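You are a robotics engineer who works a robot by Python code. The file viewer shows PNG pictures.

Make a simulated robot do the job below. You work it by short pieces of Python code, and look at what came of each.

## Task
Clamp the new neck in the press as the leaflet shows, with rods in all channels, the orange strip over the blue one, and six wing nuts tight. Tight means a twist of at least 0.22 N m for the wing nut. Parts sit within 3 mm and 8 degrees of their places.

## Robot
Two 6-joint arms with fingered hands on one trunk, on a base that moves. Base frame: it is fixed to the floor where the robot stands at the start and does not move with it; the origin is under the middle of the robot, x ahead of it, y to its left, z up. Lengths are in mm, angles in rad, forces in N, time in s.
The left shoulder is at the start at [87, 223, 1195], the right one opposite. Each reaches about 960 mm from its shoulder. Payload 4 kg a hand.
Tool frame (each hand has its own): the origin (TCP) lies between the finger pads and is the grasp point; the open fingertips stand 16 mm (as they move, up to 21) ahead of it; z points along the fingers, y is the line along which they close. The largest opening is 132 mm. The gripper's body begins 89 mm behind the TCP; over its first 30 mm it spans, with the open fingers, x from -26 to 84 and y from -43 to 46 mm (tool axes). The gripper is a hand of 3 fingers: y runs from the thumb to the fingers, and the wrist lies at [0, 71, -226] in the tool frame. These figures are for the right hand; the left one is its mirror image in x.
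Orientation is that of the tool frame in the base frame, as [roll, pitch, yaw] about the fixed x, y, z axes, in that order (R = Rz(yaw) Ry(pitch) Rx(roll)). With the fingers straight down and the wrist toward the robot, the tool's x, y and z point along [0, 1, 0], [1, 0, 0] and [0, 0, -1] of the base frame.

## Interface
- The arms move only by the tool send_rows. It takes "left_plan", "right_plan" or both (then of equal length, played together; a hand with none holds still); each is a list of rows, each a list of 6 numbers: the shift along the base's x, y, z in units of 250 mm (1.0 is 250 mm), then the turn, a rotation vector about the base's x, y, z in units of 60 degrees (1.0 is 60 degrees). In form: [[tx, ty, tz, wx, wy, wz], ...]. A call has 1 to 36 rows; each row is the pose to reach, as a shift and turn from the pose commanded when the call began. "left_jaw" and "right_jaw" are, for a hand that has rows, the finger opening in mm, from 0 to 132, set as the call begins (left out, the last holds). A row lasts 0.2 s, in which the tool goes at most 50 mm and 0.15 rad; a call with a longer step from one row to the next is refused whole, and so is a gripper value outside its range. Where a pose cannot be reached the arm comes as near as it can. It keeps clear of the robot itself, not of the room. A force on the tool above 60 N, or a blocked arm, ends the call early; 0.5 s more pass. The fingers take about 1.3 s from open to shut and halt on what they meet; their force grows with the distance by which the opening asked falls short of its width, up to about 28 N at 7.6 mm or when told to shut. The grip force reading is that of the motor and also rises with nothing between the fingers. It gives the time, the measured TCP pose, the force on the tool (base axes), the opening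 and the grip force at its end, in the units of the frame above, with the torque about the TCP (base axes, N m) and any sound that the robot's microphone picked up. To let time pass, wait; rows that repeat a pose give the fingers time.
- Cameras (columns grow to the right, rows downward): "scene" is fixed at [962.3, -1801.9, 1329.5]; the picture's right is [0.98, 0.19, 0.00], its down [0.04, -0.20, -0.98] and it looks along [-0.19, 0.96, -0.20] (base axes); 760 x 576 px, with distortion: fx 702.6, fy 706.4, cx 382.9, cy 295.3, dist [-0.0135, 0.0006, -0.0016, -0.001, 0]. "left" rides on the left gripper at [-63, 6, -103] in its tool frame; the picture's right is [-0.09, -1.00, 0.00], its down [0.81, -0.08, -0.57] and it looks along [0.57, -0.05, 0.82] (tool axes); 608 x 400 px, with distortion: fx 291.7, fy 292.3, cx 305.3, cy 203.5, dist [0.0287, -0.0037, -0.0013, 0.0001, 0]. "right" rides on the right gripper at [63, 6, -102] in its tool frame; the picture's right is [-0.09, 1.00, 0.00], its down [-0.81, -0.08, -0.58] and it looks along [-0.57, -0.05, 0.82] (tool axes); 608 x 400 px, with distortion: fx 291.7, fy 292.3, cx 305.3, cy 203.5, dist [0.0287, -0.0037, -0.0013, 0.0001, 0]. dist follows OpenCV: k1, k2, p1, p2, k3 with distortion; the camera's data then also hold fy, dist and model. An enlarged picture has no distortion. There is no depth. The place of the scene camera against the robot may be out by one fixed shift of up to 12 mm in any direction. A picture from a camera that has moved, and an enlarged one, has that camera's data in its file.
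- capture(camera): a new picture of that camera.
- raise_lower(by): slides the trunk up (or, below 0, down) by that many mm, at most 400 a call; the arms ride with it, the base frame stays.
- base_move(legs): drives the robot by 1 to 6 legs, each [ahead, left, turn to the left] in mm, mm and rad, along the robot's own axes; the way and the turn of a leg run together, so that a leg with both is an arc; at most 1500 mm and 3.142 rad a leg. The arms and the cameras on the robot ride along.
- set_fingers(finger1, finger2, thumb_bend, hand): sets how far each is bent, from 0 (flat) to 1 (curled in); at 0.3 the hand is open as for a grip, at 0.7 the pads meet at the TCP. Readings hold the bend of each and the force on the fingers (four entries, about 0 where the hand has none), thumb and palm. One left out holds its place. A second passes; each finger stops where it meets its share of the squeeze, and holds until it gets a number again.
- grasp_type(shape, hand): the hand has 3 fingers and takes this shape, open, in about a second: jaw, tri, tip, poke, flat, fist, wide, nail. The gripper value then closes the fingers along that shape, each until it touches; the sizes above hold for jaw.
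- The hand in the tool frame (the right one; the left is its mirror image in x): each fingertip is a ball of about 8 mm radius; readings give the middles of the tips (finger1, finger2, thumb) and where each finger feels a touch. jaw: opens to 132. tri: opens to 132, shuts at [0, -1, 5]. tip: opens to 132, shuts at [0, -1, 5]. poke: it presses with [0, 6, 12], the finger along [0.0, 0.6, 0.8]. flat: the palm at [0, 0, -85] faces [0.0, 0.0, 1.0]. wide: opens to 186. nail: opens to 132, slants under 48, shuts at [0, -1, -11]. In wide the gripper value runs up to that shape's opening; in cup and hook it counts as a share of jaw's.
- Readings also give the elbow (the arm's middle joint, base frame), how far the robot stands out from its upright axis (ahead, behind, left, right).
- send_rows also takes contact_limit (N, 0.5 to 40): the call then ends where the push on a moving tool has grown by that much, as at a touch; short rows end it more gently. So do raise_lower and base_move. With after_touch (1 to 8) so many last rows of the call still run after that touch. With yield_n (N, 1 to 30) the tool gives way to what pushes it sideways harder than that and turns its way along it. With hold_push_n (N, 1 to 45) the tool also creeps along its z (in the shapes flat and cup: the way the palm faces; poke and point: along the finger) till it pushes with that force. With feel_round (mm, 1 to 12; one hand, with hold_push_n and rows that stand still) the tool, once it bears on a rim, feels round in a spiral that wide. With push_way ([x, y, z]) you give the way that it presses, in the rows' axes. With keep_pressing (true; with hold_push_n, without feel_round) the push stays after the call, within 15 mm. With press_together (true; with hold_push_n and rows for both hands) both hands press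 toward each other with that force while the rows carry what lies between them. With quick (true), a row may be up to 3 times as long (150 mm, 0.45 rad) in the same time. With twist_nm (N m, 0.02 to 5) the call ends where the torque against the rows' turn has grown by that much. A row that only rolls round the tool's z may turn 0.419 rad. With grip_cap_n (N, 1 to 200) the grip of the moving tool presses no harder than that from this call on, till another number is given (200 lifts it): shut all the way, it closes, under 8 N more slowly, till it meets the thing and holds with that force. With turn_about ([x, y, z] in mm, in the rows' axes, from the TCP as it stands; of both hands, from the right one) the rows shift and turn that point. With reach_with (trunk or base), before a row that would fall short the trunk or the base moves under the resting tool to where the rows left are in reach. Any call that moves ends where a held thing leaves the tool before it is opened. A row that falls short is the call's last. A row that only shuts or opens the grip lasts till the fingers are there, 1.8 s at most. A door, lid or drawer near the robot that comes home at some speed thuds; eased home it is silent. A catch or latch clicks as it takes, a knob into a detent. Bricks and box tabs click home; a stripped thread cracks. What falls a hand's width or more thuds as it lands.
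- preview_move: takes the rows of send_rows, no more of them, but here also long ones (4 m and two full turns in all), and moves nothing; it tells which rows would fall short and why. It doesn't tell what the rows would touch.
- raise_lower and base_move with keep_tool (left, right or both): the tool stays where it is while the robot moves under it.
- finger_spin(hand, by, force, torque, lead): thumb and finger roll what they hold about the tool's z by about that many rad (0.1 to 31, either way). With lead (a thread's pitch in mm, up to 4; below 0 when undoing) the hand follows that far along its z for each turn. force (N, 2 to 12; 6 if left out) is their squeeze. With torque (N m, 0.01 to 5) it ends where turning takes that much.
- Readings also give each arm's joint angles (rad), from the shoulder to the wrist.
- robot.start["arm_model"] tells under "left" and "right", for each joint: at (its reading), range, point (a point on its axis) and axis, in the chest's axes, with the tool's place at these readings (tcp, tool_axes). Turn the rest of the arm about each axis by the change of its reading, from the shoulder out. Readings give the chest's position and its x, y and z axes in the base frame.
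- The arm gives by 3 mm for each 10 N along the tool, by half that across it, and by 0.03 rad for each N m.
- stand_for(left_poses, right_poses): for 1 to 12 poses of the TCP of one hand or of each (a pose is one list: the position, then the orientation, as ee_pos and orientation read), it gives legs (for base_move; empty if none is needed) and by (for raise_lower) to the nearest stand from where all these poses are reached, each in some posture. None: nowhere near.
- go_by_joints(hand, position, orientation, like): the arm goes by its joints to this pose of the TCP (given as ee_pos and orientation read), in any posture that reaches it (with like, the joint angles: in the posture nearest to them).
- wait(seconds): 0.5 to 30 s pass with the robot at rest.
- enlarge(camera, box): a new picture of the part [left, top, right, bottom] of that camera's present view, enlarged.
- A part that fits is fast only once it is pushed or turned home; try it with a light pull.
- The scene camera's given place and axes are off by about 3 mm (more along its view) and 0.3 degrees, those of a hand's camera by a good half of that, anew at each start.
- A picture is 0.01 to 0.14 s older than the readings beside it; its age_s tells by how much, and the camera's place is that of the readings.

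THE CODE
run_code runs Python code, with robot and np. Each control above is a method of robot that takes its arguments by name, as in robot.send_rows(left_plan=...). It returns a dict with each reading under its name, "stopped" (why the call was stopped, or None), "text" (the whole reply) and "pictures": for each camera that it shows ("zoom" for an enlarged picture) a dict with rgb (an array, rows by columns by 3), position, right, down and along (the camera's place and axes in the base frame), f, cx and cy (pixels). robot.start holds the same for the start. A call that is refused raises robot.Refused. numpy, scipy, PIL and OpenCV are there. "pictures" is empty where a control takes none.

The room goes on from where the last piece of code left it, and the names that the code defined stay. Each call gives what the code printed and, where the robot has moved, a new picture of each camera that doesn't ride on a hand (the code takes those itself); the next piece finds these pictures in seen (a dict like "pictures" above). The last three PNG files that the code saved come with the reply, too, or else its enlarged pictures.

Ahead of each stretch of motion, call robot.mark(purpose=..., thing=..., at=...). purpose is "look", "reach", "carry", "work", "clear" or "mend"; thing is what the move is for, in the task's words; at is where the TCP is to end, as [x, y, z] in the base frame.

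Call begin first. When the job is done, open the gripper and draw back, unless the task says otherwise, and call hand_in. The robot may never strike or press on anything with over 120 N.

Request:
begin()

```text
The code runs in /workdir/runs/start0.
clock: 0.0
left_ee_pos: [687.9, 431.5, 653.8]
left_orientation: [2.67, -0.163, 1.599]
left_force: [0.3, 0.7, -0.8]
left_torque: [0.0, 0.03, 0.0]
left_width: 131.6
left_finger_force: 0.1
left_shape: jaw
left_bend: [0.3, 0.3, 0.3]
left_finger forces: [0.0, 0.1, 0.0, 0.0, 0.1, 0.1]
left_fingertips: [[-12.3, 74.1, 4.7], [12.0, 74.5, 5.1], [0.5, -75.9, 3.6]]
left_joint angles: [0.356, 0.679, 0.0, 0.805, -0.19, -1.67, -0.297]
left_elbow: [337.8, 309.8, 927.4]
right_ee_pos: [184.9, -282.4, 1328.0]
right_orientation: [-3.118, -0.015, 1.482]
right_force: [15.7, -0.2, 1.0]
right_torque: [0.03, -0.04, -0.11]
right_width: 131.6
right_finger_force: 0.1
right_shape: jaw
right_bend: [0.3, 0.3, 0.31]
right_finger forces: [0.0, 0.0, 0.0, 0.1, 0.1, 0.0]
right_fingertips: [[11.7, 74.2, 4.7], [-12.5, 73.6, 5.0], [0.1, -67.6, 6.8]]
right_touch: [-, -, [-5.0, -74.6, 10.8]]
right_joint angles: [0.082, 1.641, 0.0, 2.157, 0.026, 1.763, 0.01]
right_elbow: [446.6, -254.9, 1260.6]
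trunk travel left (down, up): [-448.0, 392.0]
robot x, y, heading: [1.9, 5.7, -0.015]
stands out: [758.0, 291.0, 463.0, 347.0]
chest position: [-4.3, -36.4, 1201.2]
chest axes: [[0.9998, -0.019, 0.0058], [0.0188, 0.9992, 0.0343], [-0.0064, -0.0342, 0.9994]]
at 0 s; pictures: scene
```

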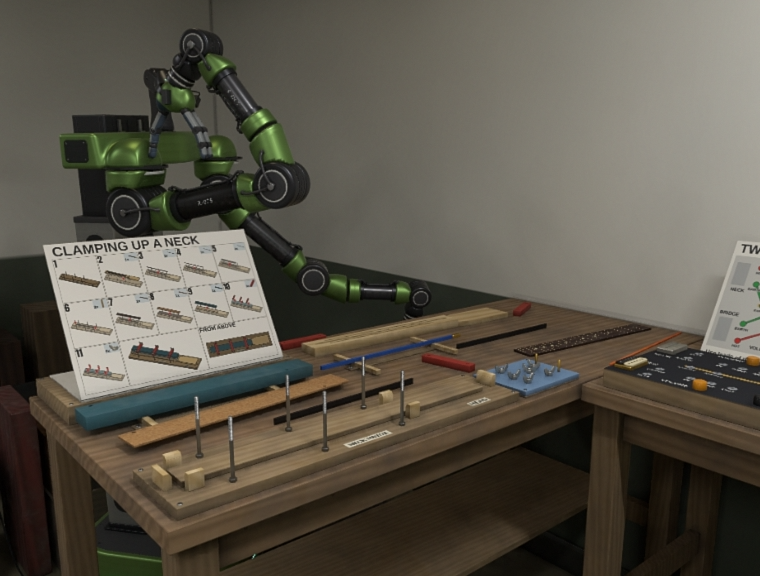

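```python
from PIL import Image
import cv2, json
print(robot.start.keys())
print(robot.start['arm_model'])
r=robot.enlarge(camera='scene',box=[40,225,290,405])
print(r['text'])
z=r['pictures']['zoom']; print({k:v for k,v in z.items() if k!='rgb'}, z['rgb'].shape)
```

```text
dict_keys(['stopped', 'text', 'clock', 'left_ee_pos', 'left_orientation', 'left_force', 'left_torque', 'left_width', 'left_finger_force', 'left_shape', 'left_bend', 'left_finger forces', 'left_fingertips', 'left_joint angles', 'left_elbow', 'right_ee_pos', 'right_orientation', 'right_force', 'right_torque', 'right_width', 'right_finger_force', 'right_shape', 'right_bend', 'right_finger forces', 'right_fingertips', 'right_touch', 'right_joint angles', 'right_elbow', 'trunk travel left (down, up)', 'robot x, y, heading', 'stands out', 'chest position', 'chest axes', 'pictures', 'arm_model'])
{'left': {'at': [0.35552, 0.67911, 0.0, 0.80495, -0.19111, -1.66993, -0.29653], 'range': [[-1.8675, 1.8675], [-1.15192, 2.16421], [0.0, 0.0], [0.03491, 2.56563], [-2.86234, 2.86234], [-2.00713, 2.00713], [-3.00197, 3.00197]], 'point': [[87.4, 265.1, 89.1], [86.8, 261.5, -14.5], [152.6, 283.1, -103.2], [333.7, 344.5, -286.9], [432.6, 379.7, -336.0], [649.6, 459.6, -360.2], [632.6, 465.2, -427.9]], 'axis': [[0.0058, 0.0343, 0.9994], [0.3483, -0.9369, 0.0302], [0.0, 0.0, 0.0], [0.3483, -0.9369, 0.0302], [-0.9333, -0.3436, 0.104], [0.3254, -0.9321, -0.1592], [0.2433, -0.0801, 0.9666]], 'slides': [False, False, False, False, False, False, False], 'tcp': [684.6, 483.1, -592.9], 'tool_axes': [[-0.0442, 0.9946, 0.0936], [0.8987, -0.0014, 0.4387], [0.4364, 0.1035, -0.8938]]}, 'right': {'at': [0.08238, 1.64078, 0.0, 2.15653, 0.0267, 1.76226, 0.0103], 'range': [[-1.8675, 1.8675], [-1.15192, 2.16421], [0.0, 0.0], [0.03491, 2.56563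], [-2.86234, 2.86234], [-2.00713, 2.00713], [-3.00197, 3.00197]], 'point': [[87.5, -176.3, 104.2], [86.9, -179.9, 0.7], [198.8, -188.8, 8.2], [457.5, -208.2, 63.6], [421.6, -201.4, 173.6], [281.3, -183.4, 358.2], [234.7, -183.3, 306.0]], 'axis': [[-0.0058, -0.0343, -0.9994], [-0.0821, -0.996, 0.0347], [0.0, 0.0, 0.0], [-0.0821, -0.996, 0.0347], [-0.6031, 0.0774, 0.7939], [-0.0609, -0.9968, 0.0509], [-0.666, 0.0026, -0.746]], 'slides': [False, False, False, False, False, False, False], 'tcp': [203.4, -191.0, 135.1], 'tool_axes': [[0.0686, 0.996, -0.0577], [0.9971, -0.0703, -0.0288], [-0.0327, -0.0556, -0.9979]]}}
3.03 times; it has an f, cx and cy of its own
{'position': array([  962.3, -1801.9,  1329.5]), 'right': array([0.9815, 0.1915, 0.    ]), 'down': array([ 0.0386, -0.1979, -0.9795]), 'along': array([-0.1876,  0.9613, -0.2017]), 'f': 2128.1, 'cx': 1041.1, 'cy': 226.9, 'age_s': 0.116} (575, 760, 3)
at 0 s; pictures: 002_zoom.png
```

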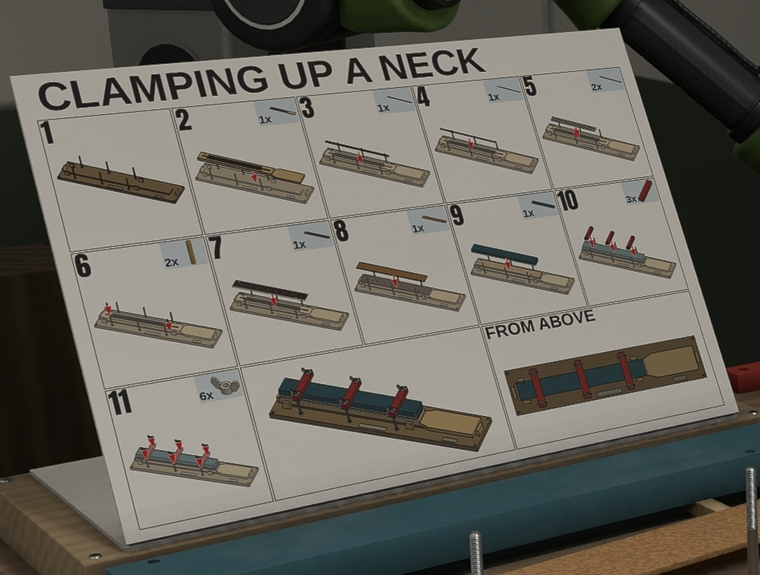

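```python
def zoom(box,name=None,cam='scene'):
    r=robot.enlarge(camera=cam,box=list(box))
    z=r['pictures']['zoom']
    if name: Image.fromarray(z['rgb']).save(name)
    return z
z1=zoom([45,245,155,330],'a.png')
z2=zoom([140,238,250,322],'b.png')
z3=zoom([70,320,180,402],'c.png')
```

```text
at 0 s; pictures: a.png, b.png, c.png
```

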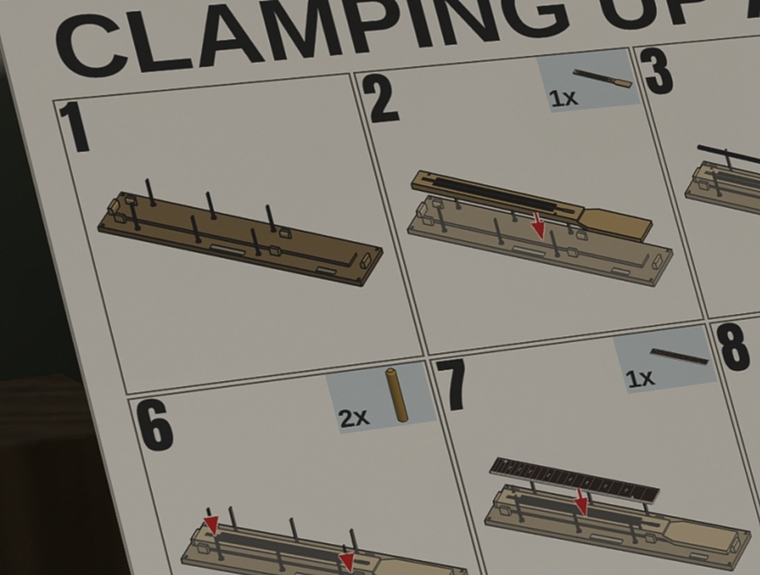

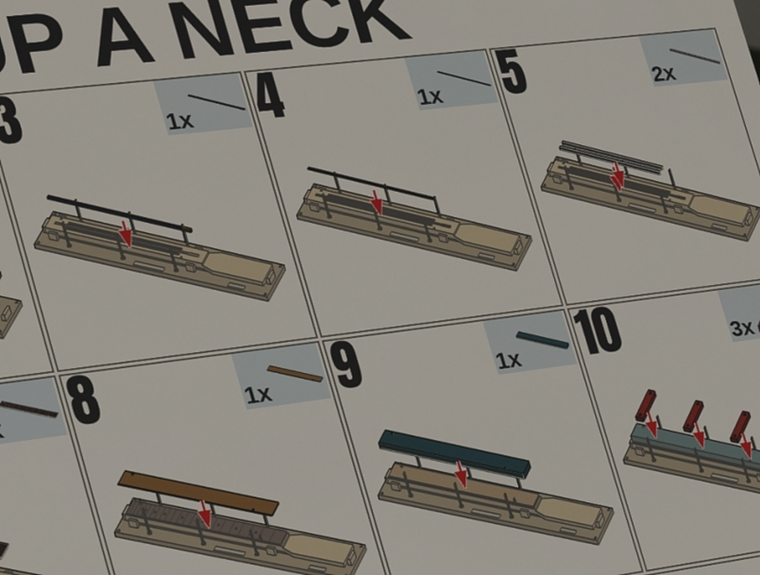

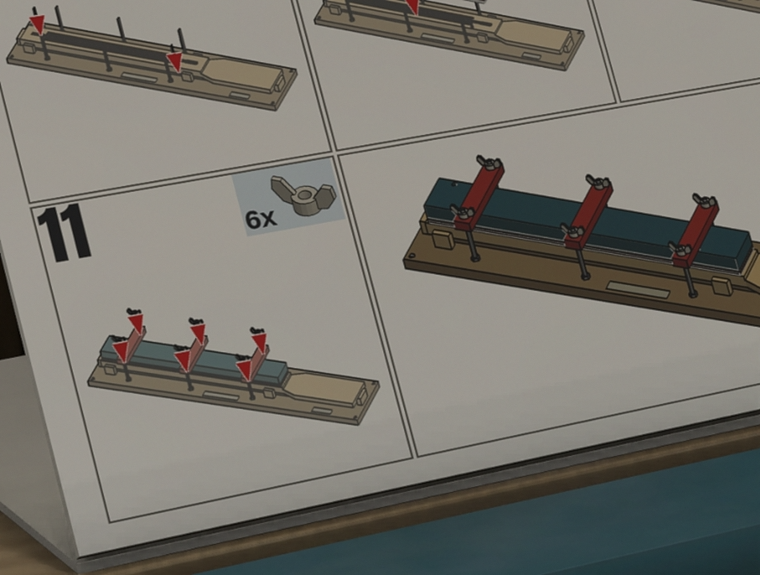

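```python
z1=zoom([180,305,290,385],'a.png')
z2=zoom([270,285,560,400],'b.png')
z3=zoom([470,290,700,410],'c.png')
```

```text
at 0 s; pictures: a.png, b.png, c.png
```

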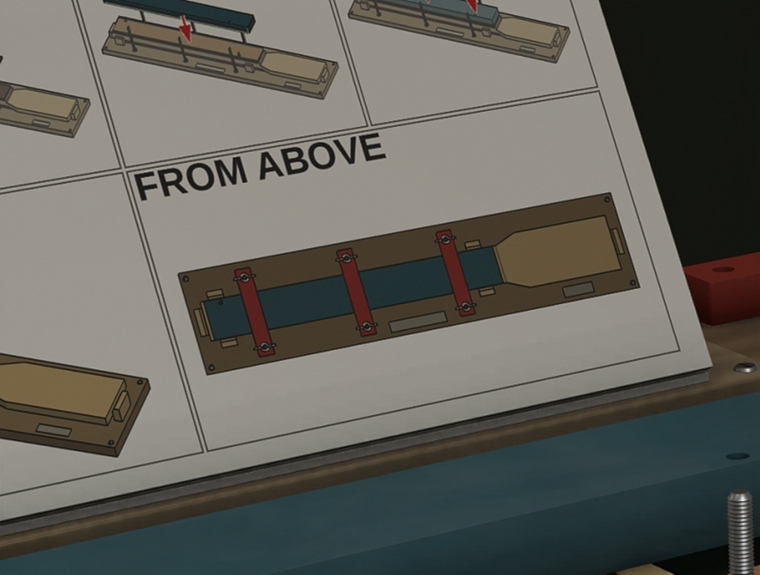

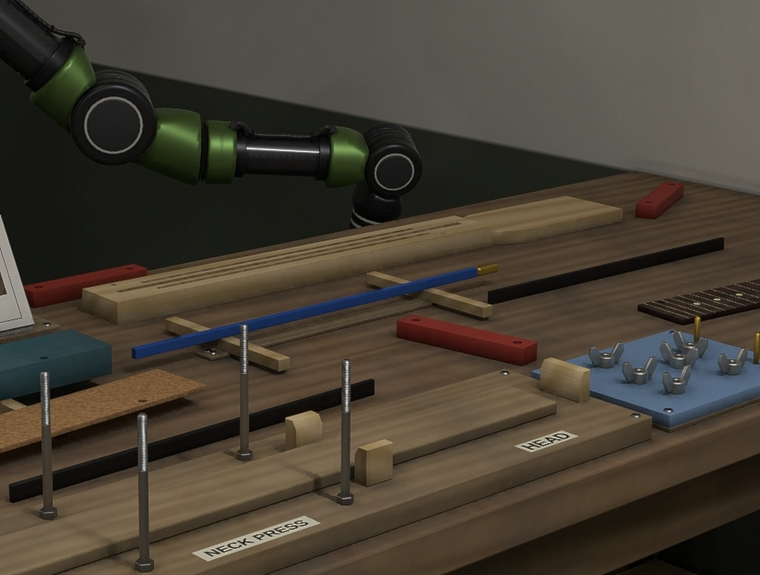

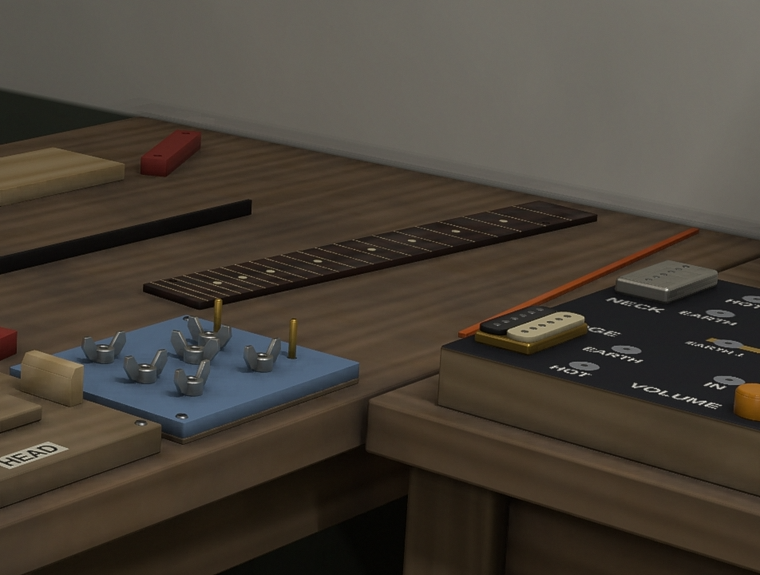

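```python
def cap(cam,name=None):
    r=robot.capture(camera=cam)
    p=r['pictures'][cam]
    if name: Image.fromarray(p['rgb']).save(name)
    return p
L0=cap('left','a.png'); R0=cap('right','b.png')
S0=cap('scene')
for p in (L0,R0,S0): print({k:v for k,v in p.items() if k!='rgb'})
z3=zoom([20,350,320,576],'c.png')
```

```text
{'position': array([648.9, 353.2, 735.1]), 'right': array([-0.8861, -0.0436, -0.4615]), 'down': array([-0.3492,  0.7176,  0.6026]), 'along': array([ 0.3048,  0.6952, -0.6511]), 'f': 291.7, 'cx': 305.3, 'cy': 203.5, 'fy': 292.3, 'dist': array([ 0.0287, -0.0037, -0.0013,  0.0001,  0.    ]), 'model': 'radial', 'age_s': 0.115}
{'position': array([ 198.3, -220.3, 1432.3]), 'right': array([ 0.9835, -0.1796, -0.0223]), 'down': array([-0.1355, -0.8126,  0.5668]), 'along': array([-0.1199, -0.5545, -0.8235]), 'f': 291.7, 'cx': 305.3, 'cy': 203.5, 'fy': 292.3, 'dist': array([ 0.0287, -0.0037, -0.0013,  0.0001,  0.    ]), 'model': 'radial', 'age_s': 0.091}
{'position': array([  962.3, -1801.9,  1329.5]), 'right': array([0.9815, 0.1915, 0.    ]), 'down': array([ 0.0386, -0.1979, -0.9795]), 'along': array([-0.1876,  0.9613, -0.2017]), 'f': 702.6, 'cx': 382.9, 'cy': 295.3, 'fy': 706.4, 'dist': array([-0.0135,  0.0006, -0.0016, -0.001 ,  0.    ]), 'model': 'radial', 'age_s': 0.116}
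at 0 s; pictures: a.png, b.png, c.png
```

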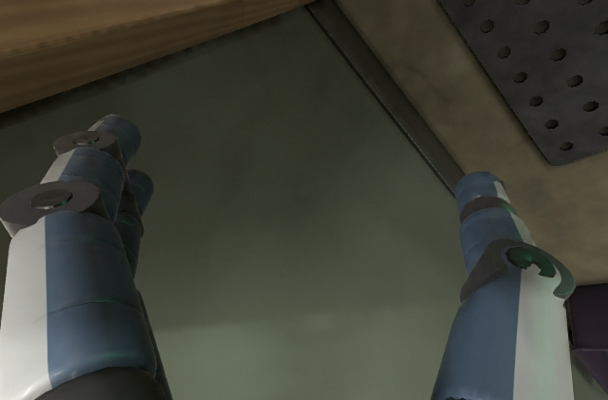

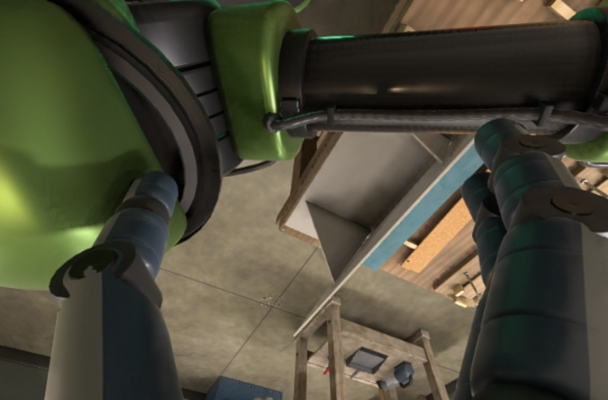

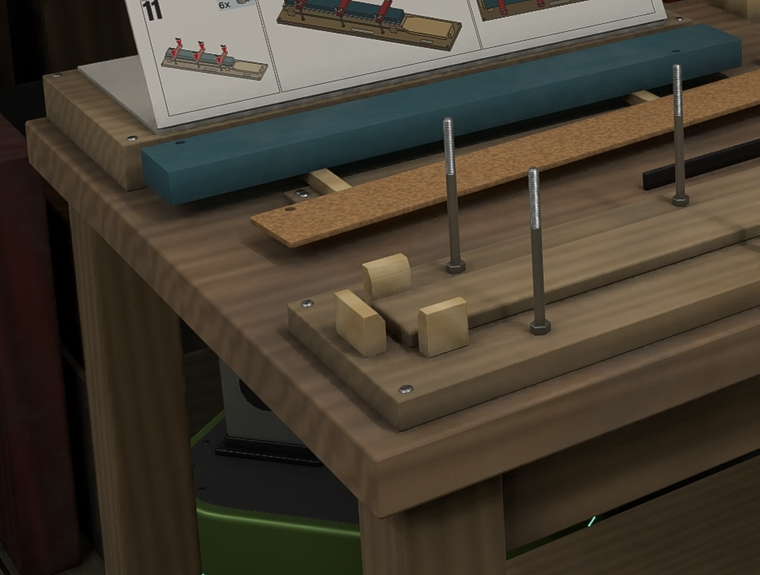

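```python
from scipy.spatial.transform import Rotation as Rot
def ray(p,u,v):
    if 'dist' in p and p.get('dist') is not None:
        K=np.array([[p['f'],0,p['cx']],[0,p.get('fy',p['f']),p['cy']],[0,0,1]])
        x,y=cv2.undistortPoints(np.array([[[u,v]]],float),K,np.array(p['dist'],float))[0,0]
    else:
        x=(u-p['cx'])/p['f']; y=(v-p['cy'])/p['f']
    d=x*np.array(p['right'])+y*np.array(p['down'])+np.array(p['along'])
    return np.array(p['position'],float), d/np.linalg.norm(d)
def onz(p,u,v,z):
    o,d=ray(p,u,v); return o+d*(z-o[2])/d[2]
def proj(p,P):
    P=np.atleast_2d(np.array(P,float))-np.array(p['position'])
    x=P@np.array(p['right']); y=P@np.array(p['down']); z=P@np.array(p['along'])
    x=x/z;y=y/z
    if 'dist' in p and p.get('dist') is not None:
        k1,k2,p1,p2,k3=p['dist']; r2=x*x+y*y
        rad=1+k1*r2+k2*r2**2+k3*r2**3
        x,y=x*rad+2*p1*x*y+p2*(r2+2*x*x), y*rad+p1*(r2+2*y*y)+2*p2*x*y
    return np.stack([p['f']*x+p['cx'],p.get('fy',p['f'])*y+p['cy']],1).squeeze()
def tri(obs):
    A=np.zeros((3,3));b=np.zeros(3);rs=[]
    for p,u,v in obs:
        o,d=ray(p,u,v);M=np.eye(3)-np.outer(d,d);A+=M;b+=M@o;rs.append((o,M))
    X=np.linalg.solve(A,b)
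    return X,[round(float(np.linalg.norm(M@(X-o))),2) for o,M in rs]
np.set_printoptions(precision=1,suppress=True,linewidth=160)
zs=z3
zr=zoom([270,120,520,330],'a.png','right')
zr2=zoom([400,0,608,140],'b.png','right')
```

```text
at 0 s; pictures: a.png, b.png
```

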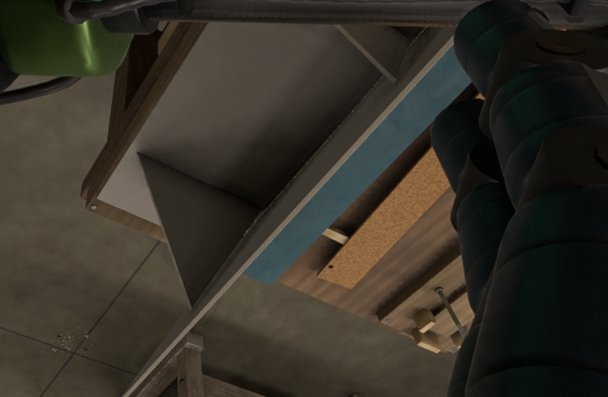

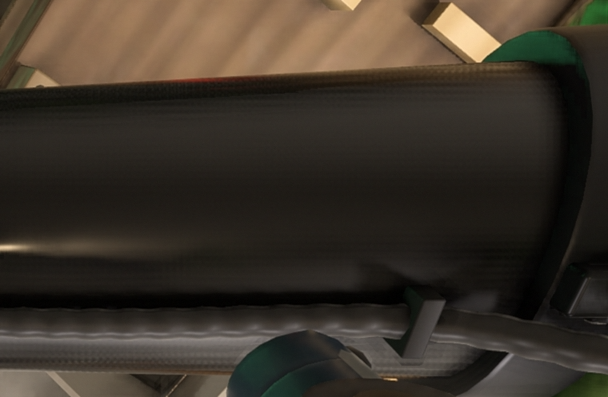

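```python
print(tri([(zs,290,209),(zr,331,266)]))
print(tri([(zs,250,216),(zr,317,275)]))
print(tri([(zs,291,243),(zr,351,289)]))
print(tri([(zs,456,267),(zr,440,291)]))
print(tri([(zs,307,302),(zr,386,320)]))
print(tri([(zs,56,75),(zr,94,208)]))
```

```text
(array([ 352.3, -817.4,  877.6]), [0.89, 0.89])
(array([ 333.2, -832.6,  877.5]), [0.7, 0.7])
(array([ 381.5, -867.6,  878.1]), [1.63, 1.63])
(array([ 502.8, -888.1,  881.7]), [0.25, 0.25])
(array([ 435. , -943. ,  878.9]), [2.01, 2.01])
(array([  55.6, -647.2,  895.1]), [2.04, 2.04])
at 0 s; pictures: none, as the robot has not moved
```

```python
def topview(p,x0,x1,y0,y1,z,s=1.0,name=None,grid=100):
    # image: columns = x, rows = -y
    xs=np.arange(x0,x1,s); ys=np.arange(y1,y0,-s)
    X,Y=np.meshgrid(xs,ys)
    uv=proj(p,np.stack([X.ravel(),Y.ravel(),np.full(X.size,z)],1)).astype(np.float32)
    im=cv2.remap(p['rgb'],uv[:,0].reshape(X.shape),uv[:,1].reshape(X.shape),cv2.INTER_CUBIC)
    im=np.ascontiguousarray(im)
    if grid:
        for x in range(int(np.ceil(x0/grid)*grid),int(x1),grid):
            c=int((x-x0)/s); cv2.line(im,(c,0),(c,8),(255,255,0),1); cv2.putText(im,str(x),(c-12,20),0,0.35,(255,255,0))
        for y in range(int(np.ceil(y0/grid)*grid),int(y1),grid):
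            c=int((y1-y)/s); cv2.line(im,(0,c),(8,c),(255,255,0),1); cv2.putText(im,str(y),(10,c+4),0,0.35,(255,255,0))
    if name: Image.fromarray(im).save(name)
    return im
zb=zoom([20,280,720,576],'b.png')
topview(S0,-200,1900,-1200,800,862,2.0,'a.png')
for nm,u,v in [('near',166,533),('left',30,398),('far',510,299),('r',583,383)]:
    print(nm,onz(S0,u,v,860))
```

```text
near [  540.7 -1065.8   860. ]
left [  42.  -664.3  860. ]
far [940.4 456.  860. ]
r [1103.7 -364.2  860. ]
at 0 s; pictures: b.png, a.png
```

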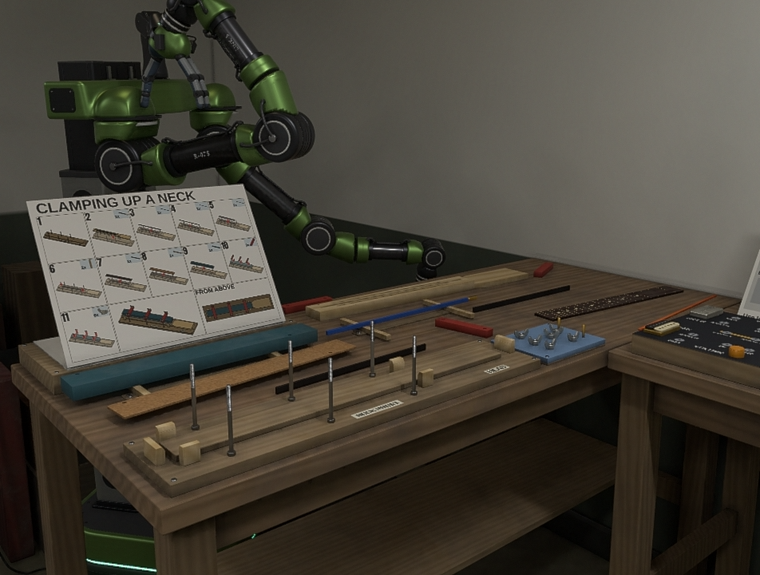

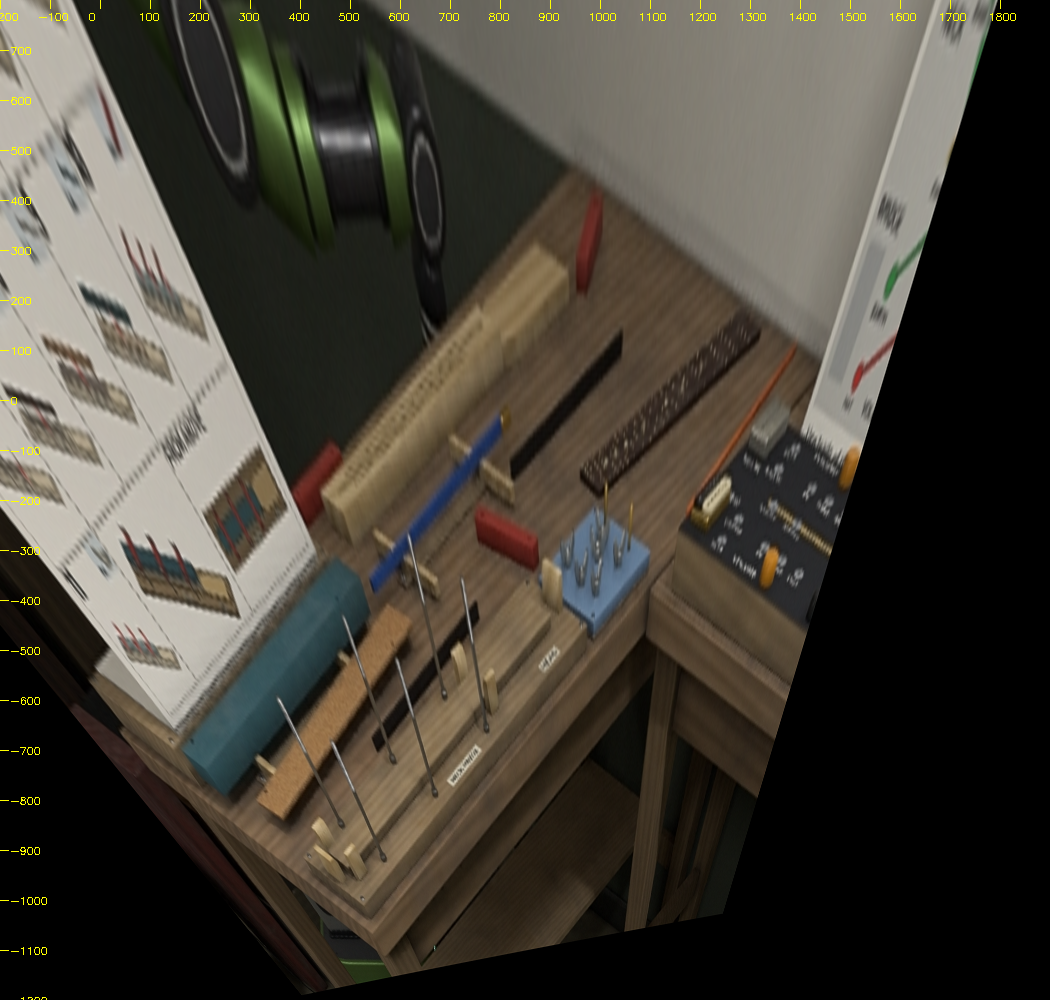

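```python
def bright(z,name,g=0.6):
    im=(255*(z['rgb']/255.)**g).astype(np.uint8); Image.fromarray(im).save(name)
z=zoom([0,280,300,576]); bright(z,'a.png',0.5)
z=zoom([380,340,760,576]); bright(z,'b.png',0.5)
z=zoom([120,200,500,400],cam='right'); bright(z,'c.png',0.7); zr3=z
```

```text
at 0 s; pictures: a.png, b.png, c.png
```

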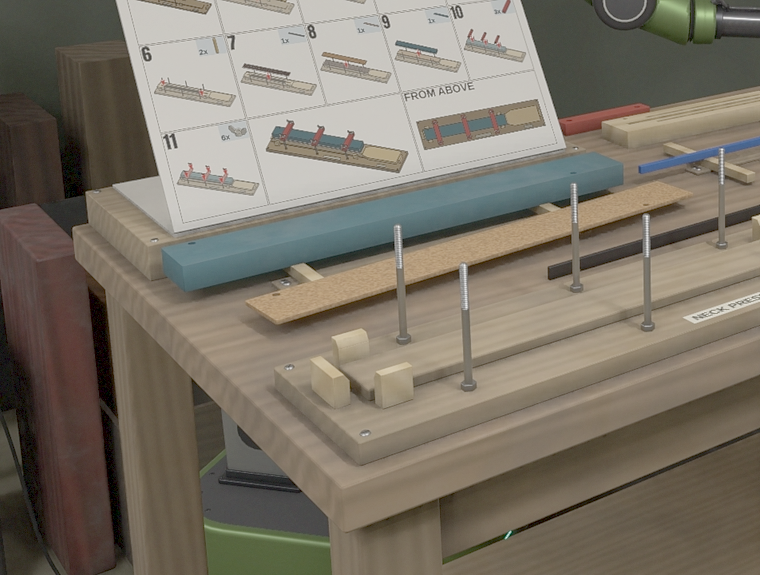

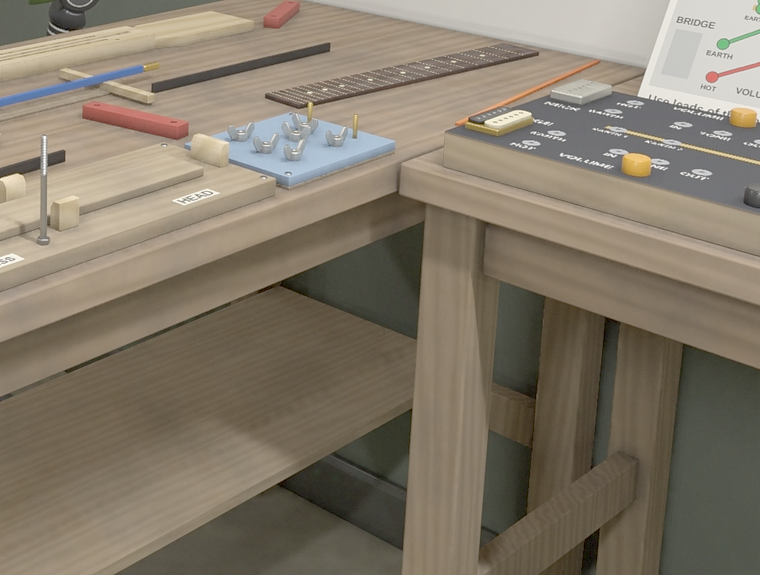

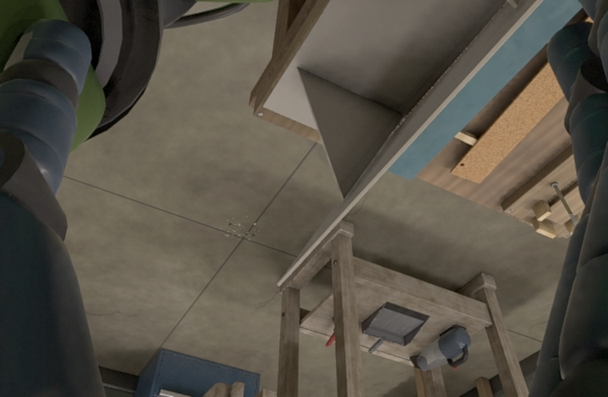

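```python
C0=onz(S0,166,533,860)[:2]
th=np.deg2rad(51.3)
es=np.array([np.cos(th),np.sin(th)]); et=np.array([-np.sin(th),np.cos(th)])
def st(P):
    P=np.array(P,float); d=P[...,:2]-C0
    return np.concatenate([np.stack([d@es,d@et],-1),P[...,2:]],-1)
def W(s,t=None,z=None):
    if t is None: s,t,z=s
    xy=C0+s*es+t*et; return np.array([xy[0],xy[1],z],float)
def benchview(p,s0,s1,t0,t1,z,sc=1.0,name=None,grid=100,gam=1.0):
    ss=np.arange(s0,s1,sc); ts=np.arange(t1,t0,-sc)
    S,T=np.meshgrid(ss,ts)
    P=np.stack([C0[0]+S*es[0]+T*et[0],C0[1]+S*es[1]+T*et[1],np.full(S.shape,z)],-1).reshape(-1,3)
    uv=proj(p,P).astype(np.float32)
    uv[(P-p['position'])@p['along']<=1]=-10
    xx=((P-p['position'])@p['right'])/np.maximum((P-p['position'])@p['along'],1e-3); yy=((P-p['position'])@p['down'])/np.maximum((P-p['position'])@p['along'],1e-3)
    uv[xx*xx+yy*yy>3]=-10
    im=cv2.remap(p['rgb'],uv[:,0].reshape(S.shape),uv[:,1].reshape(S.shape),cv2.INTER_CUBIC)
    im=np.ascontiguousarray((255*(im/255.)**gam).astype(np.uint8))
    if grid:
        for x in range(int(np.ceil(s0/grid)*grid),int(s1),grid):
            c=int(round((x-s0)/sc)); cv2.line(im,(c,0),(c,8),(255,255,0),1); cv2.putText(im,str(x),(c-12,20),0,0.35,(255,255,0))
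        for y in range(int(np.ceil(t0/grid)*grid),int(t1),grid):
            c=int(round((t1-y)/sc)); cv2.line(im,(0,c),(8,c),(255,255,0),1); cv2.putText(im,str(y),(10,c+4),0,0.35,(255,255,0))
    if name: Image.fromarray(im).save(name)
    return im
benchview(R0,-2000,1500,-1500,2000,0,4,'a.png',grid=500,gam=0.7)
benchview(S0,-100,1600,-300,800,865,1.5,'b.png',gam=0.7)
benchview(L0,0,2500,500,3000,0,3,'c.png',grid=500,gam=0.7)
print(st([0,0,0]), st(S0['position']))
for n,u,v in [('leaf TL',44,244),('leaf TR',243,229)]:
    o,d=ray(S0,u,v)
    for tt in (540,580,620):
        k=(tt-st(o)[1])/(d[:2]@et); print(n,st(o+k*d))
print(tri([(S0,44,244),(zr3,279,286)]), st(tri([(S0,44,244),(zr3,279,286)])[0]))
```

```text
[ 493.7 1088.4    0. ] [-310.8 -789.2 1329.5]
leaf TL [  28.9  540.  1167.1]
leaf TL [  39.2  580.  1162.2]
leaf TL [  49.4  620.  1157.4]
leaf TR [ 425.4  540.  1165.5]
leaf TR [ 447.5  580.  1160.6]
leaf TR [ 469.7  620.  1155.7]
(array([  96.5, -654.5, 1161.6]), [2.89, 2.89]) [  43.3  603.8 1161.6]
at 0 s; pictures: a.png, b.png, c.png
```

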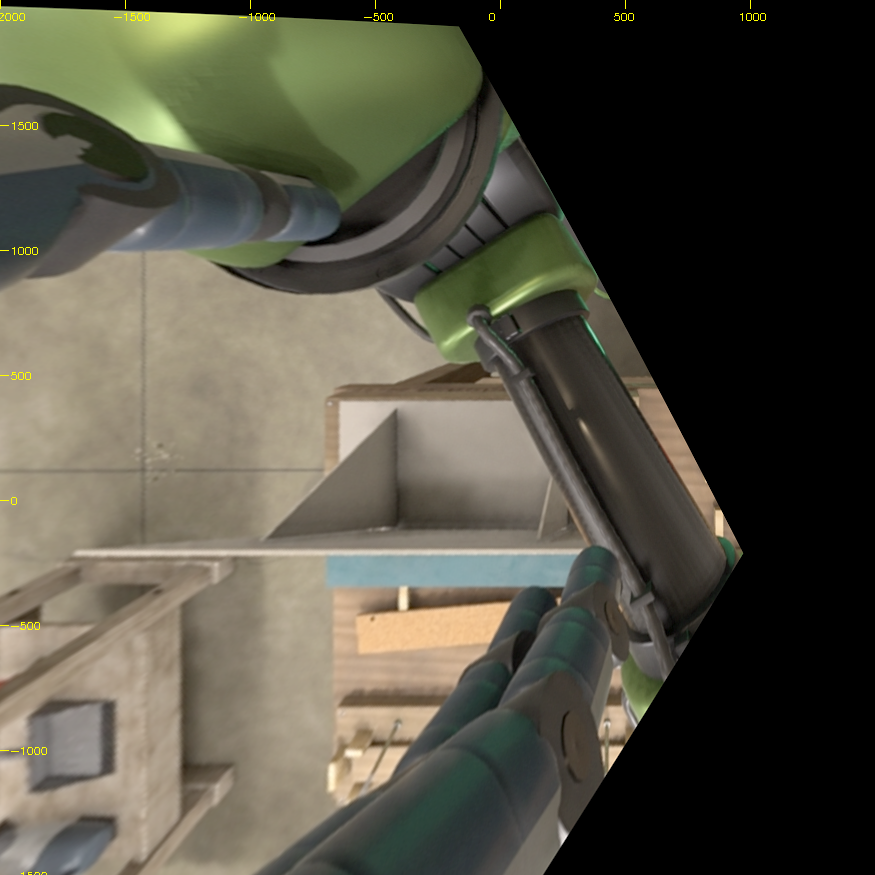

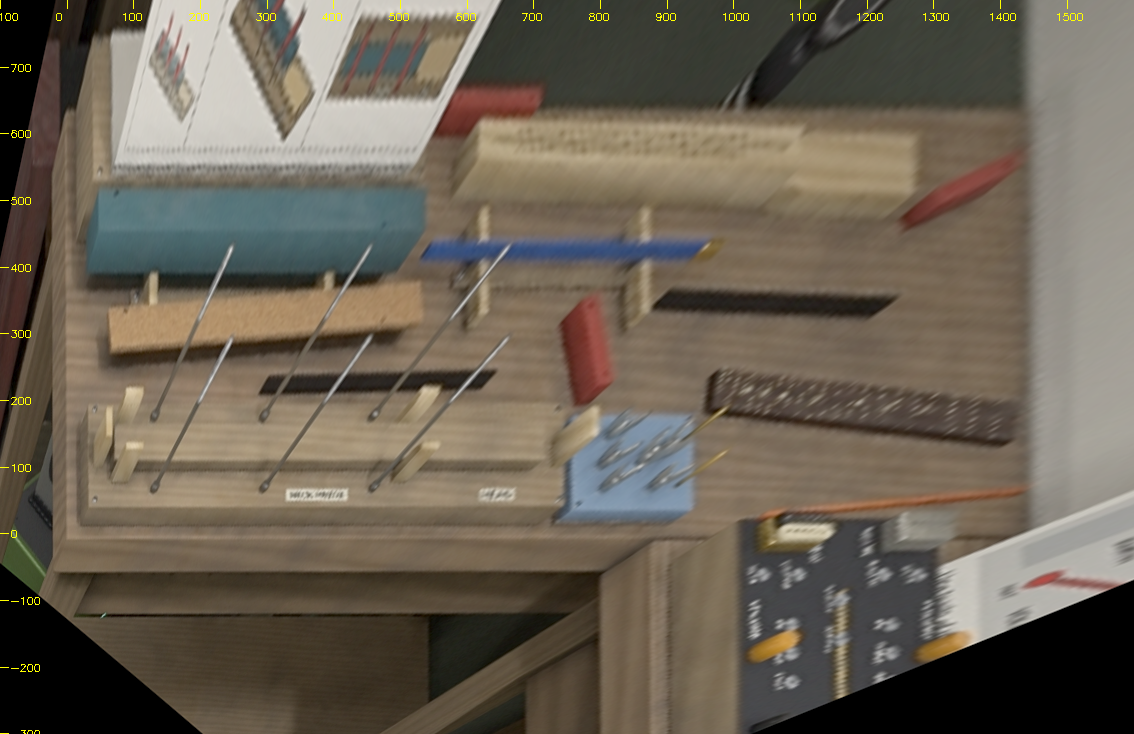

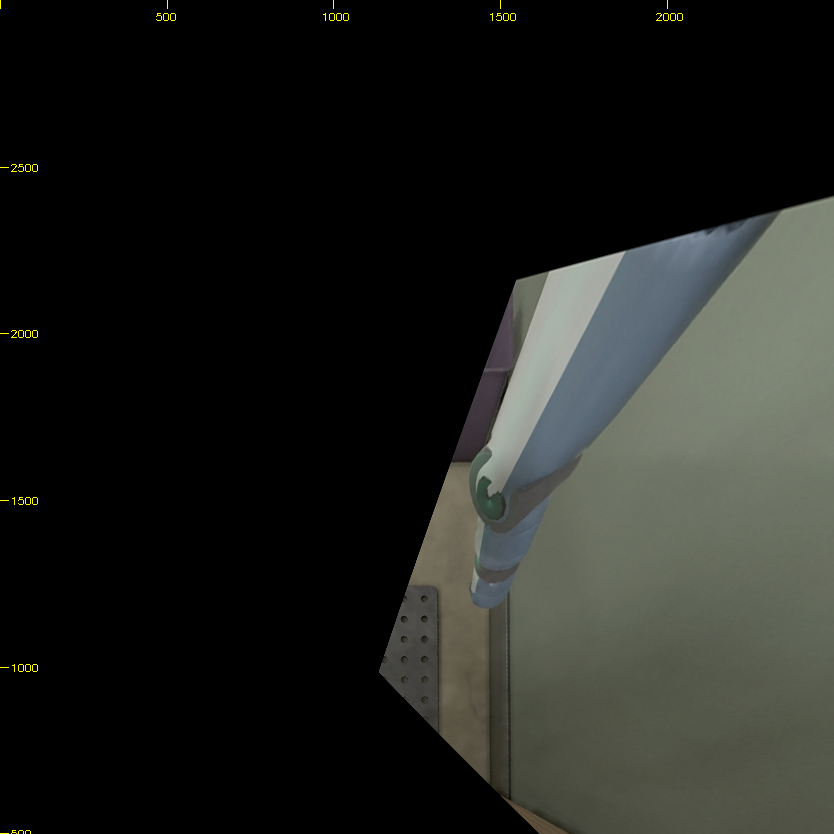

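```python
from scipy.optimize import least_squares
AM=robot.start['arm_model']
IDX=[0,1,3,4,5,6]
def rotm(a,t):
    return Rot.from_rotvec(np.array(a)/np.linalg.norm(a)*t).as_matrix()
def fk_chest(h,q):
    m=AM[h]; R=np.eye(3); p=np.zeros(3); pts=[]
    for i in IDX:
        pt=np.array(m['point'][i]); pts.append(R@pt+p)
        Ri=rotm(m['axis'][i],q[i]-m['at'][i])
        p=R@(pt-Ri@pt)+p; R=R@Ri
    return R@np.array(m['tcp'])+p, R@np.array(m['tool_axes']).T, pts
s0=robot.start
CA=np.array(s0['chest axes']).T; CP=np.array(s0['chest position'])
for h in ('left','right'):
    q=np.array(s0[h+'_joint angles'])
    p,R,pts=fk_chest(h,q)
    print(h,CA@p+CP,s0[h+'_ee_pos'],[CA@x+CP for x in pts])
    print(np.round(CA@R,3).tolist(), np.round(Rot.from_euler('xyz',s0[h+'_orientation']).as_matrix(),3).tolist())
    for q in ([0,0,0,0,0,0,0],[0,np.pi/2,0,0,0,0,0]):
        p,R,pts=fk_chest(h,np.array(q,float))
        print(q,CA@p+CP,[CA@x+CP for x in pts],np.round(CA@R,2).T.tolist())
```

```text
left [693.  453.6 629.1] [687.9, 431.5, 653.8] [array([  87.5,  223.8, 1299.8]), array([  87.5,  223.7, 1196.2]), array([337.6, 311.4, 928.2]), array([437.4, 346.4, 880.9]), array([656. , 423.1, 860.7]), array([639.5, 431.2, 793.1])]
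[[-0.026, 0.896, 0.444], [0.992, -0.033, 0.125], [0.126, 0.444, -0.887]] [[-0.028, 0.893, 0.45], [0.986, -0.049, 0.157], [0.162, 0.448, -0.879]]
[0, 0, 0, 0, 0, 0, 0] [178.3 222.  260.9] [array([  87.5,  223.8, 1299.8]), array([  87.5,  223.7, 1196.2]), array([125.4, 223. , 821.2]), array([ 87.4, 223.7, 711.7]), array([ 87.4, 223.7, 479.2]), array([ 87.4, 223.7, 409.2])] [[0.02, 1.0, -0.0], [0.77, -0.01, 0.64], [0.64, -0.01, -0.77]]
[0, 1.5707963267948966, 0, 0, 0, 0, 0] [1022.6  206.2 1287. ] [array([  87.5,  223.8, 1299.8]), array([  87.5,  223.7, 1196.2]), array([ 462.4,  216.7, 1234.1]), array([ 571.9,  214.7, 1196.2]), array([ 804.3,  210.3, 1196.1]), array([ 874.4,  209. , 1196.1])] [[0.02, 1.0, -0.0], [-0.64, 0.01, 0.77], [0.77, -0.01, 0.64]]
right [ 194.7 -235.5 1330.7] [184.9, -282.4, 1328.0] [array([  79.2, -217.8, 1299.8]), array([  79.2, -217.8, 1196.2]), array([ 448.8, -255.2, 1260.4]), array([ 412.2, -251.5, 1370.3]), array([ 271. , -237.2, 1554.5]), array([ 224.8, -234.4, 1502. ])]
[[0.088, 0.996, -0.026], [0.996, -0.088, -0.02], [-0.022, -0.024, -0.999]] [[0.089, 0.996, -0.022], [0.996, -0.088, 0.017], [0.015, -0.024, -1.0]]
[0, 0, 0, 0, 0, 0, 0] [ 170.  -219.5  260.8] [array([  79.2, -217.8, 1299.8]), array([  79.2, -217.8, 1196.2]), array([ 117.1, -218.5,  821.2]), array([  79.1, -217.8,  711.7]), array([  79.2, -217.8,  479.1]), array([  79.2, -217.9,  409.1])] [[0.02, 1.0, 0.0], [0.77, -0.01, 0.64], [0.64, -0.01, -0.77]]
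[0, 1.5707963267948966, 0, 0, 0, 0, 0] [1014.4 -235.4 1287.1] [array([  79.2, -217.8, 1299.8]), array([  79.2, -217.8, 1196.2]), array([ 454.2, -224.8, 1234.1]), array([ 563.7, -226.9, 1196.2]), array([ 796.2, -231.3, 1196.2]), array([ 866.2, -232.7, 1196.2])] [[0.02, 1.0, -0.0], [-0.64, 0.01, 0.77], [0.77, -0.01, 0.64]]
at 0 s; pictures: none, as the robot has not moved
```

```python
def Rx(a): return Rot.from_euler('x',a).as_matrix()
def Ry(a): return Rot.from_euler('y',a).as_matrix()
def Rz(a): return Rot.from_euler('z',a).as_matrix()
for h in ('left','right'):
    m=AM[h]
    # axes at zero pose
    R=np.eye(3)
    for i in IDX:
        a=R@np.array(m['axis'][i]); R=R@rotm(m['axis'][i],-m['at'][i])
        print(h,i,np.round(Rz(0.019)@CA@a,2).tolist(),end=';')
    print()
z=zoom([60,480,300,576]); bright(z,'a.png',0.5); zbase=z
z=zoom([400,0,608,200],cam='left'); bright(z,'b.png',0.6)
z=zoom([40,20,330,260]); bright(z,'c.png',0.6)
```

```text
left 0 [0.0, -0.0, 1.0];left 1 [0.0, -1.0, 0.0];left 3 [0.0, -1.0, 0.0];left 4 [0.0, 0.0, 1.0];left 5 [0.0, -1.0, 0.0];left 6 [0.0, 0.0, 1.0];
right 0 [-0.0, 0.0, -1.0];right 1 [0.0, -1.0, 0.0];right 3 [0.0, -1.0, 0.0];right 4 [0.0, 0.0, -1.0];right 5 [0.0, -1.0, 0.0];right 6 [0.0, -0.0, -1.0];
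at 0 s; pictures: a.png, b.png, c.png
```

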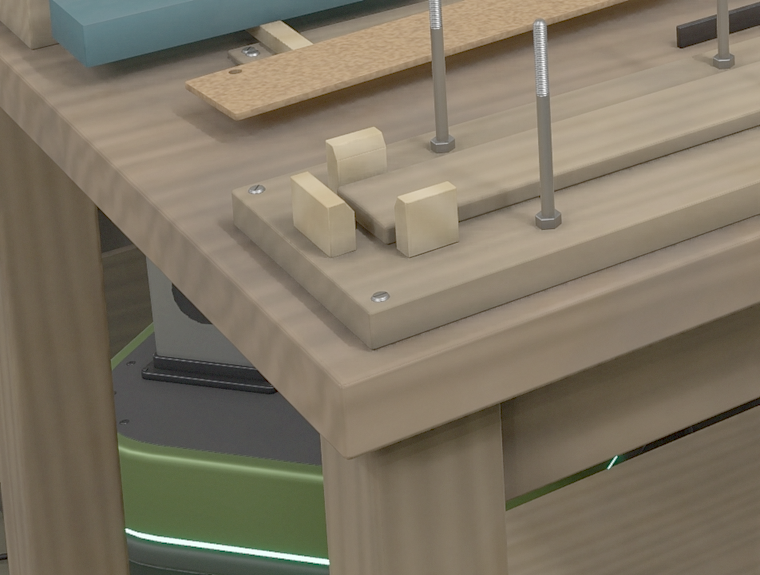

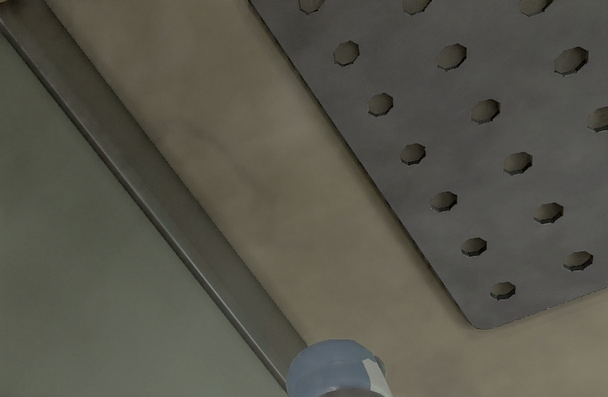

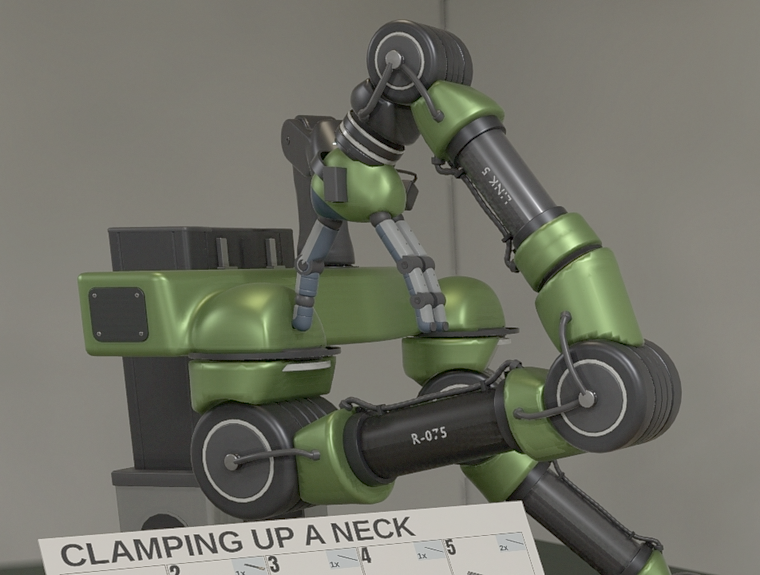

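```python
LIM=np.array(AM['left']['range'])
c40,s40=np.cos(np.deg2rad(40)),np.sin(np.deg2rad(40))
RT0=np.array([[0,1,0],[c40,0,s40],[s40,0,-c40]]).T
SH={'left':np.array([87.,221,-5.5]),'right':np.array([87.,-221,-5.5])}
UA=np.array([38.,0,-375]); FA=np.array([-38.,0,-342]); WT=np.array([0,71.,-226])
def fk(h,q):
    sg=1 if h=='left' else -1
    R1=Rz(sg*q[0])@Ry(-q[1]); E=SH[h]+R1@UA
    R2=R1@Ry(-q[3]); Wr=E+R2@FA
    R3=R2@Rz(sg*q[4])@Ry(-q[5])@Rz(sg*q[6])@RT0
    return Wr-R3@WT,R3,E,Wr
def ik(h,p,R,margin=0.0,all_=False):
    "p,R in chest frame; returns list of q"
    sg=1 if h=='left' else -1
    w=p+R@WT-SH[h]; out=[]
    L1=np.linalg.norm(UA);L2=np.linalg.norm(FA);D=np.linalg.norm(w)
    if D>L1+L2: return out
    a1=np.arctan2(UA[0],-UA[2]); a2=np.arctan2(FA[0],-FA[2])
    for flip in (0,1):
        az=np.arctan2(w[1],w[0]); r=np.hypot(w[0],w[1])
        if flip: az=(az+2*np.pi)%(2*np.pi)-np.pi; r=-r
        for eb in (1,-1):
            bend=eb*np.arccos(np.clip((D*D-L1*L1-L2*L2)/(2*L1*L2),-1,1))
            q3=bend+a1-a2
            q1=np.arctan2(r,-w[2])-np.arctan2(L2*np.sin(bend),L1+L2*np.cos(bend))-a1
            M=(Rz(az)@Ry(-q1-q3)).T@R@RT0.T
            a,b,c=Rot.from_matrix(M).as_euler('ZYZ')
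            for (A,B,C) in ((a,b,c),(a+np.pi,-b,c+np.pi)):
                A=(A+np.pi)%(2*np.pi)-np.pi; C=(C+np.pi)%(2*np.pi)-np.pi
                q=np.array([sg*az,q1,0,q3,sg*A,-B,sg*C])
                m=min(min(q[i]-LIM[i,0],LIM[i,1]-q[i]) for i in IDX)
                if m>=margin or all_: out.append(q)
    return out
def qmargin(q): return min(min(q[i]-LIM[i,0],LIM[i,1]-q[i]) for i in IDX)
for h in ('left','right'):
    q=np.array(s0[h+'_joint angles']); p,R,E,Wr=fk(h,q)
    print(CA@p+CP,s0[h+'_ee_pos'],CA@E+CP,s0[h+'_elbow'])
    print(np.round(Rot.from_matrix(CA@R).as_euler('xyz'),3).tolist(),s0[h+'_orientation'],[np.round(x,3).tolist() for x in ik(h,p,R)])
# base outline
for nm,u,v in [('light a',128,532),('light b',328,562),('green top',125,440),('green top b',322,467),('light front',615,462)]:
    o,d=ray(zbase,u,v)
    print(nm,[o+d*(y-o[1])/d[1] for y in (-300,-250,-200,0)])
```

```text
[695.9 432.  648.4] [687.9, 431.5, 653.8] [338.7 279.7 940.6] [337.8, 309.8, 927.4]
[2.67, -0.161, 1.598] [2.67, -0.163, 1.599] [[0.356, 0.679, 0.0, 0.805, -0.19, -1.67, -0.297]]
[ 193.  -281.  1322.8] [184.9, -282.4, 1328.0] [ 447.7 -298.3 1253.9] [446.6, -254.9, 1260.6]
[-3.121, -0.012, 1.483] [-3.118, -0.015, 1.482] [[0.082, 1.641, 0.0, 2.157, 0.026, 1.763, 0.01]]
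light a [array([ -98.9, -300. ,  216.1]), array([-134.2, -250. ,  179.1]), array([-169.5, -200. ,  142. ]), array([-310.8,    0. ,   -6.3])]
light b [array([  83.8, -300. ,  211.7]), array([  54.5, -250. ,  174.5]), array([  25.3, -200. ,  137.2]), array([-91.7,   0. , -11.6])]
green top [array([ -93.9, -300. ,  302.4]), array([-129. , -250. ,  268.2]), array([-164.2, -200. ,  234. ]), array([-304.8,    0. ,   97.2])]
green top b [array([  84.4, -300. ,  298.8]), array([  55.2, -250. ,  264.5]), array([  26. , -200. ,  230.2]), array([-90.9,   0. ,  93. ])]
light front [array([ 339.8, -300. ,  333.9]), array([ 319.1, -250. ,  300.8]), array([ 298.3, -200. ,  267.7]), array([215.4,  -0. , 135.1])]
at 0 s; pictures: none, as the robot has not moved
```

```python
SH={'left':np.array([79.,222,0]),'right':np.array([79.,-222,0])}
def ont(p,u,v,t):
    o,d=ray(p,u,v); k=(t-st(o)[1])/(d[:2]@et); return st(o+k*d)
def ons(p,u,v,s):
    o,d=ray(p,u,v); k=(s-st(o)[0])/(d[:2]@es); return st(o+k*d)
def onzs(p,u,v,z): return st(onz(p,u,v,z))
zz=zoom([380,340,760,576]); 
print('shelf front',[ont(zz,415,400,t) for t in (30,60,90)],[ont(zz,110,572,t) for t in (30,60,90)])
print('shelf far corner',[ont(zz,280,287,t) for t in (550,580,610)],[ons(zz,280,287,s) for s in (1380,1410)])
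print('wiring bench top corner',[onzs(zz,402,162,z) for z in (860,880,900)],ont(zz,402,162,-10), [onzs(zz,759,272,z) for z in (860,880,900)])
print('wiring leg',[ont(zz,425,210,t) for t in (-30,-50)])
print('board',[ont(zz,445,133,t) for t in (-20,-40,-60)])
z=zoom([600,230,760,420]); bright(z,'a.png',0.6); zw=z
z=zoom([0,0,760,576]); bright(z,'b.png',0.5)
```

```text
shelf front [array([999.5,  30. , 541.7]), array([1047.5,   60. ,  512.8]), array([1095.5,   90. ,  484. ])] [array([509.7,  30. , 537.6]), array([539.8,  60. , 508.6]), array([569.8,  90. , 479.6])]
shelf far corner [array([1412.3,  550. ,  387.8]), array([1450.9,  580. ,  366.7]), array([1489.5,  610. ,  345.6])] [array([1380. ,  524.9,  405.5]), array([1410. ,  548.2,  389.1])]
wiring bench top corner [array([894.4,  -2.7, 860. ]), array([843.1, -36.2, 880. ]), array([791.7, -69.7, 900. ])] [883.2 -10.  864.4] [array([ 878.9, -361.6,  860. ]), array([ 828.2, -379.8,  880. ]), array([ 777.5, -398. ,  900. ])]
wiring leg [array([899.4, -30. , 814.1]), array([867.5, -50. , 827.7])]
board [array([943.6, -20. , 885.5]), array([911. , -40. , 897.1]), array([878.4, -60. , 908.6])]
at 0 s; pictures: a.png, b.png
```

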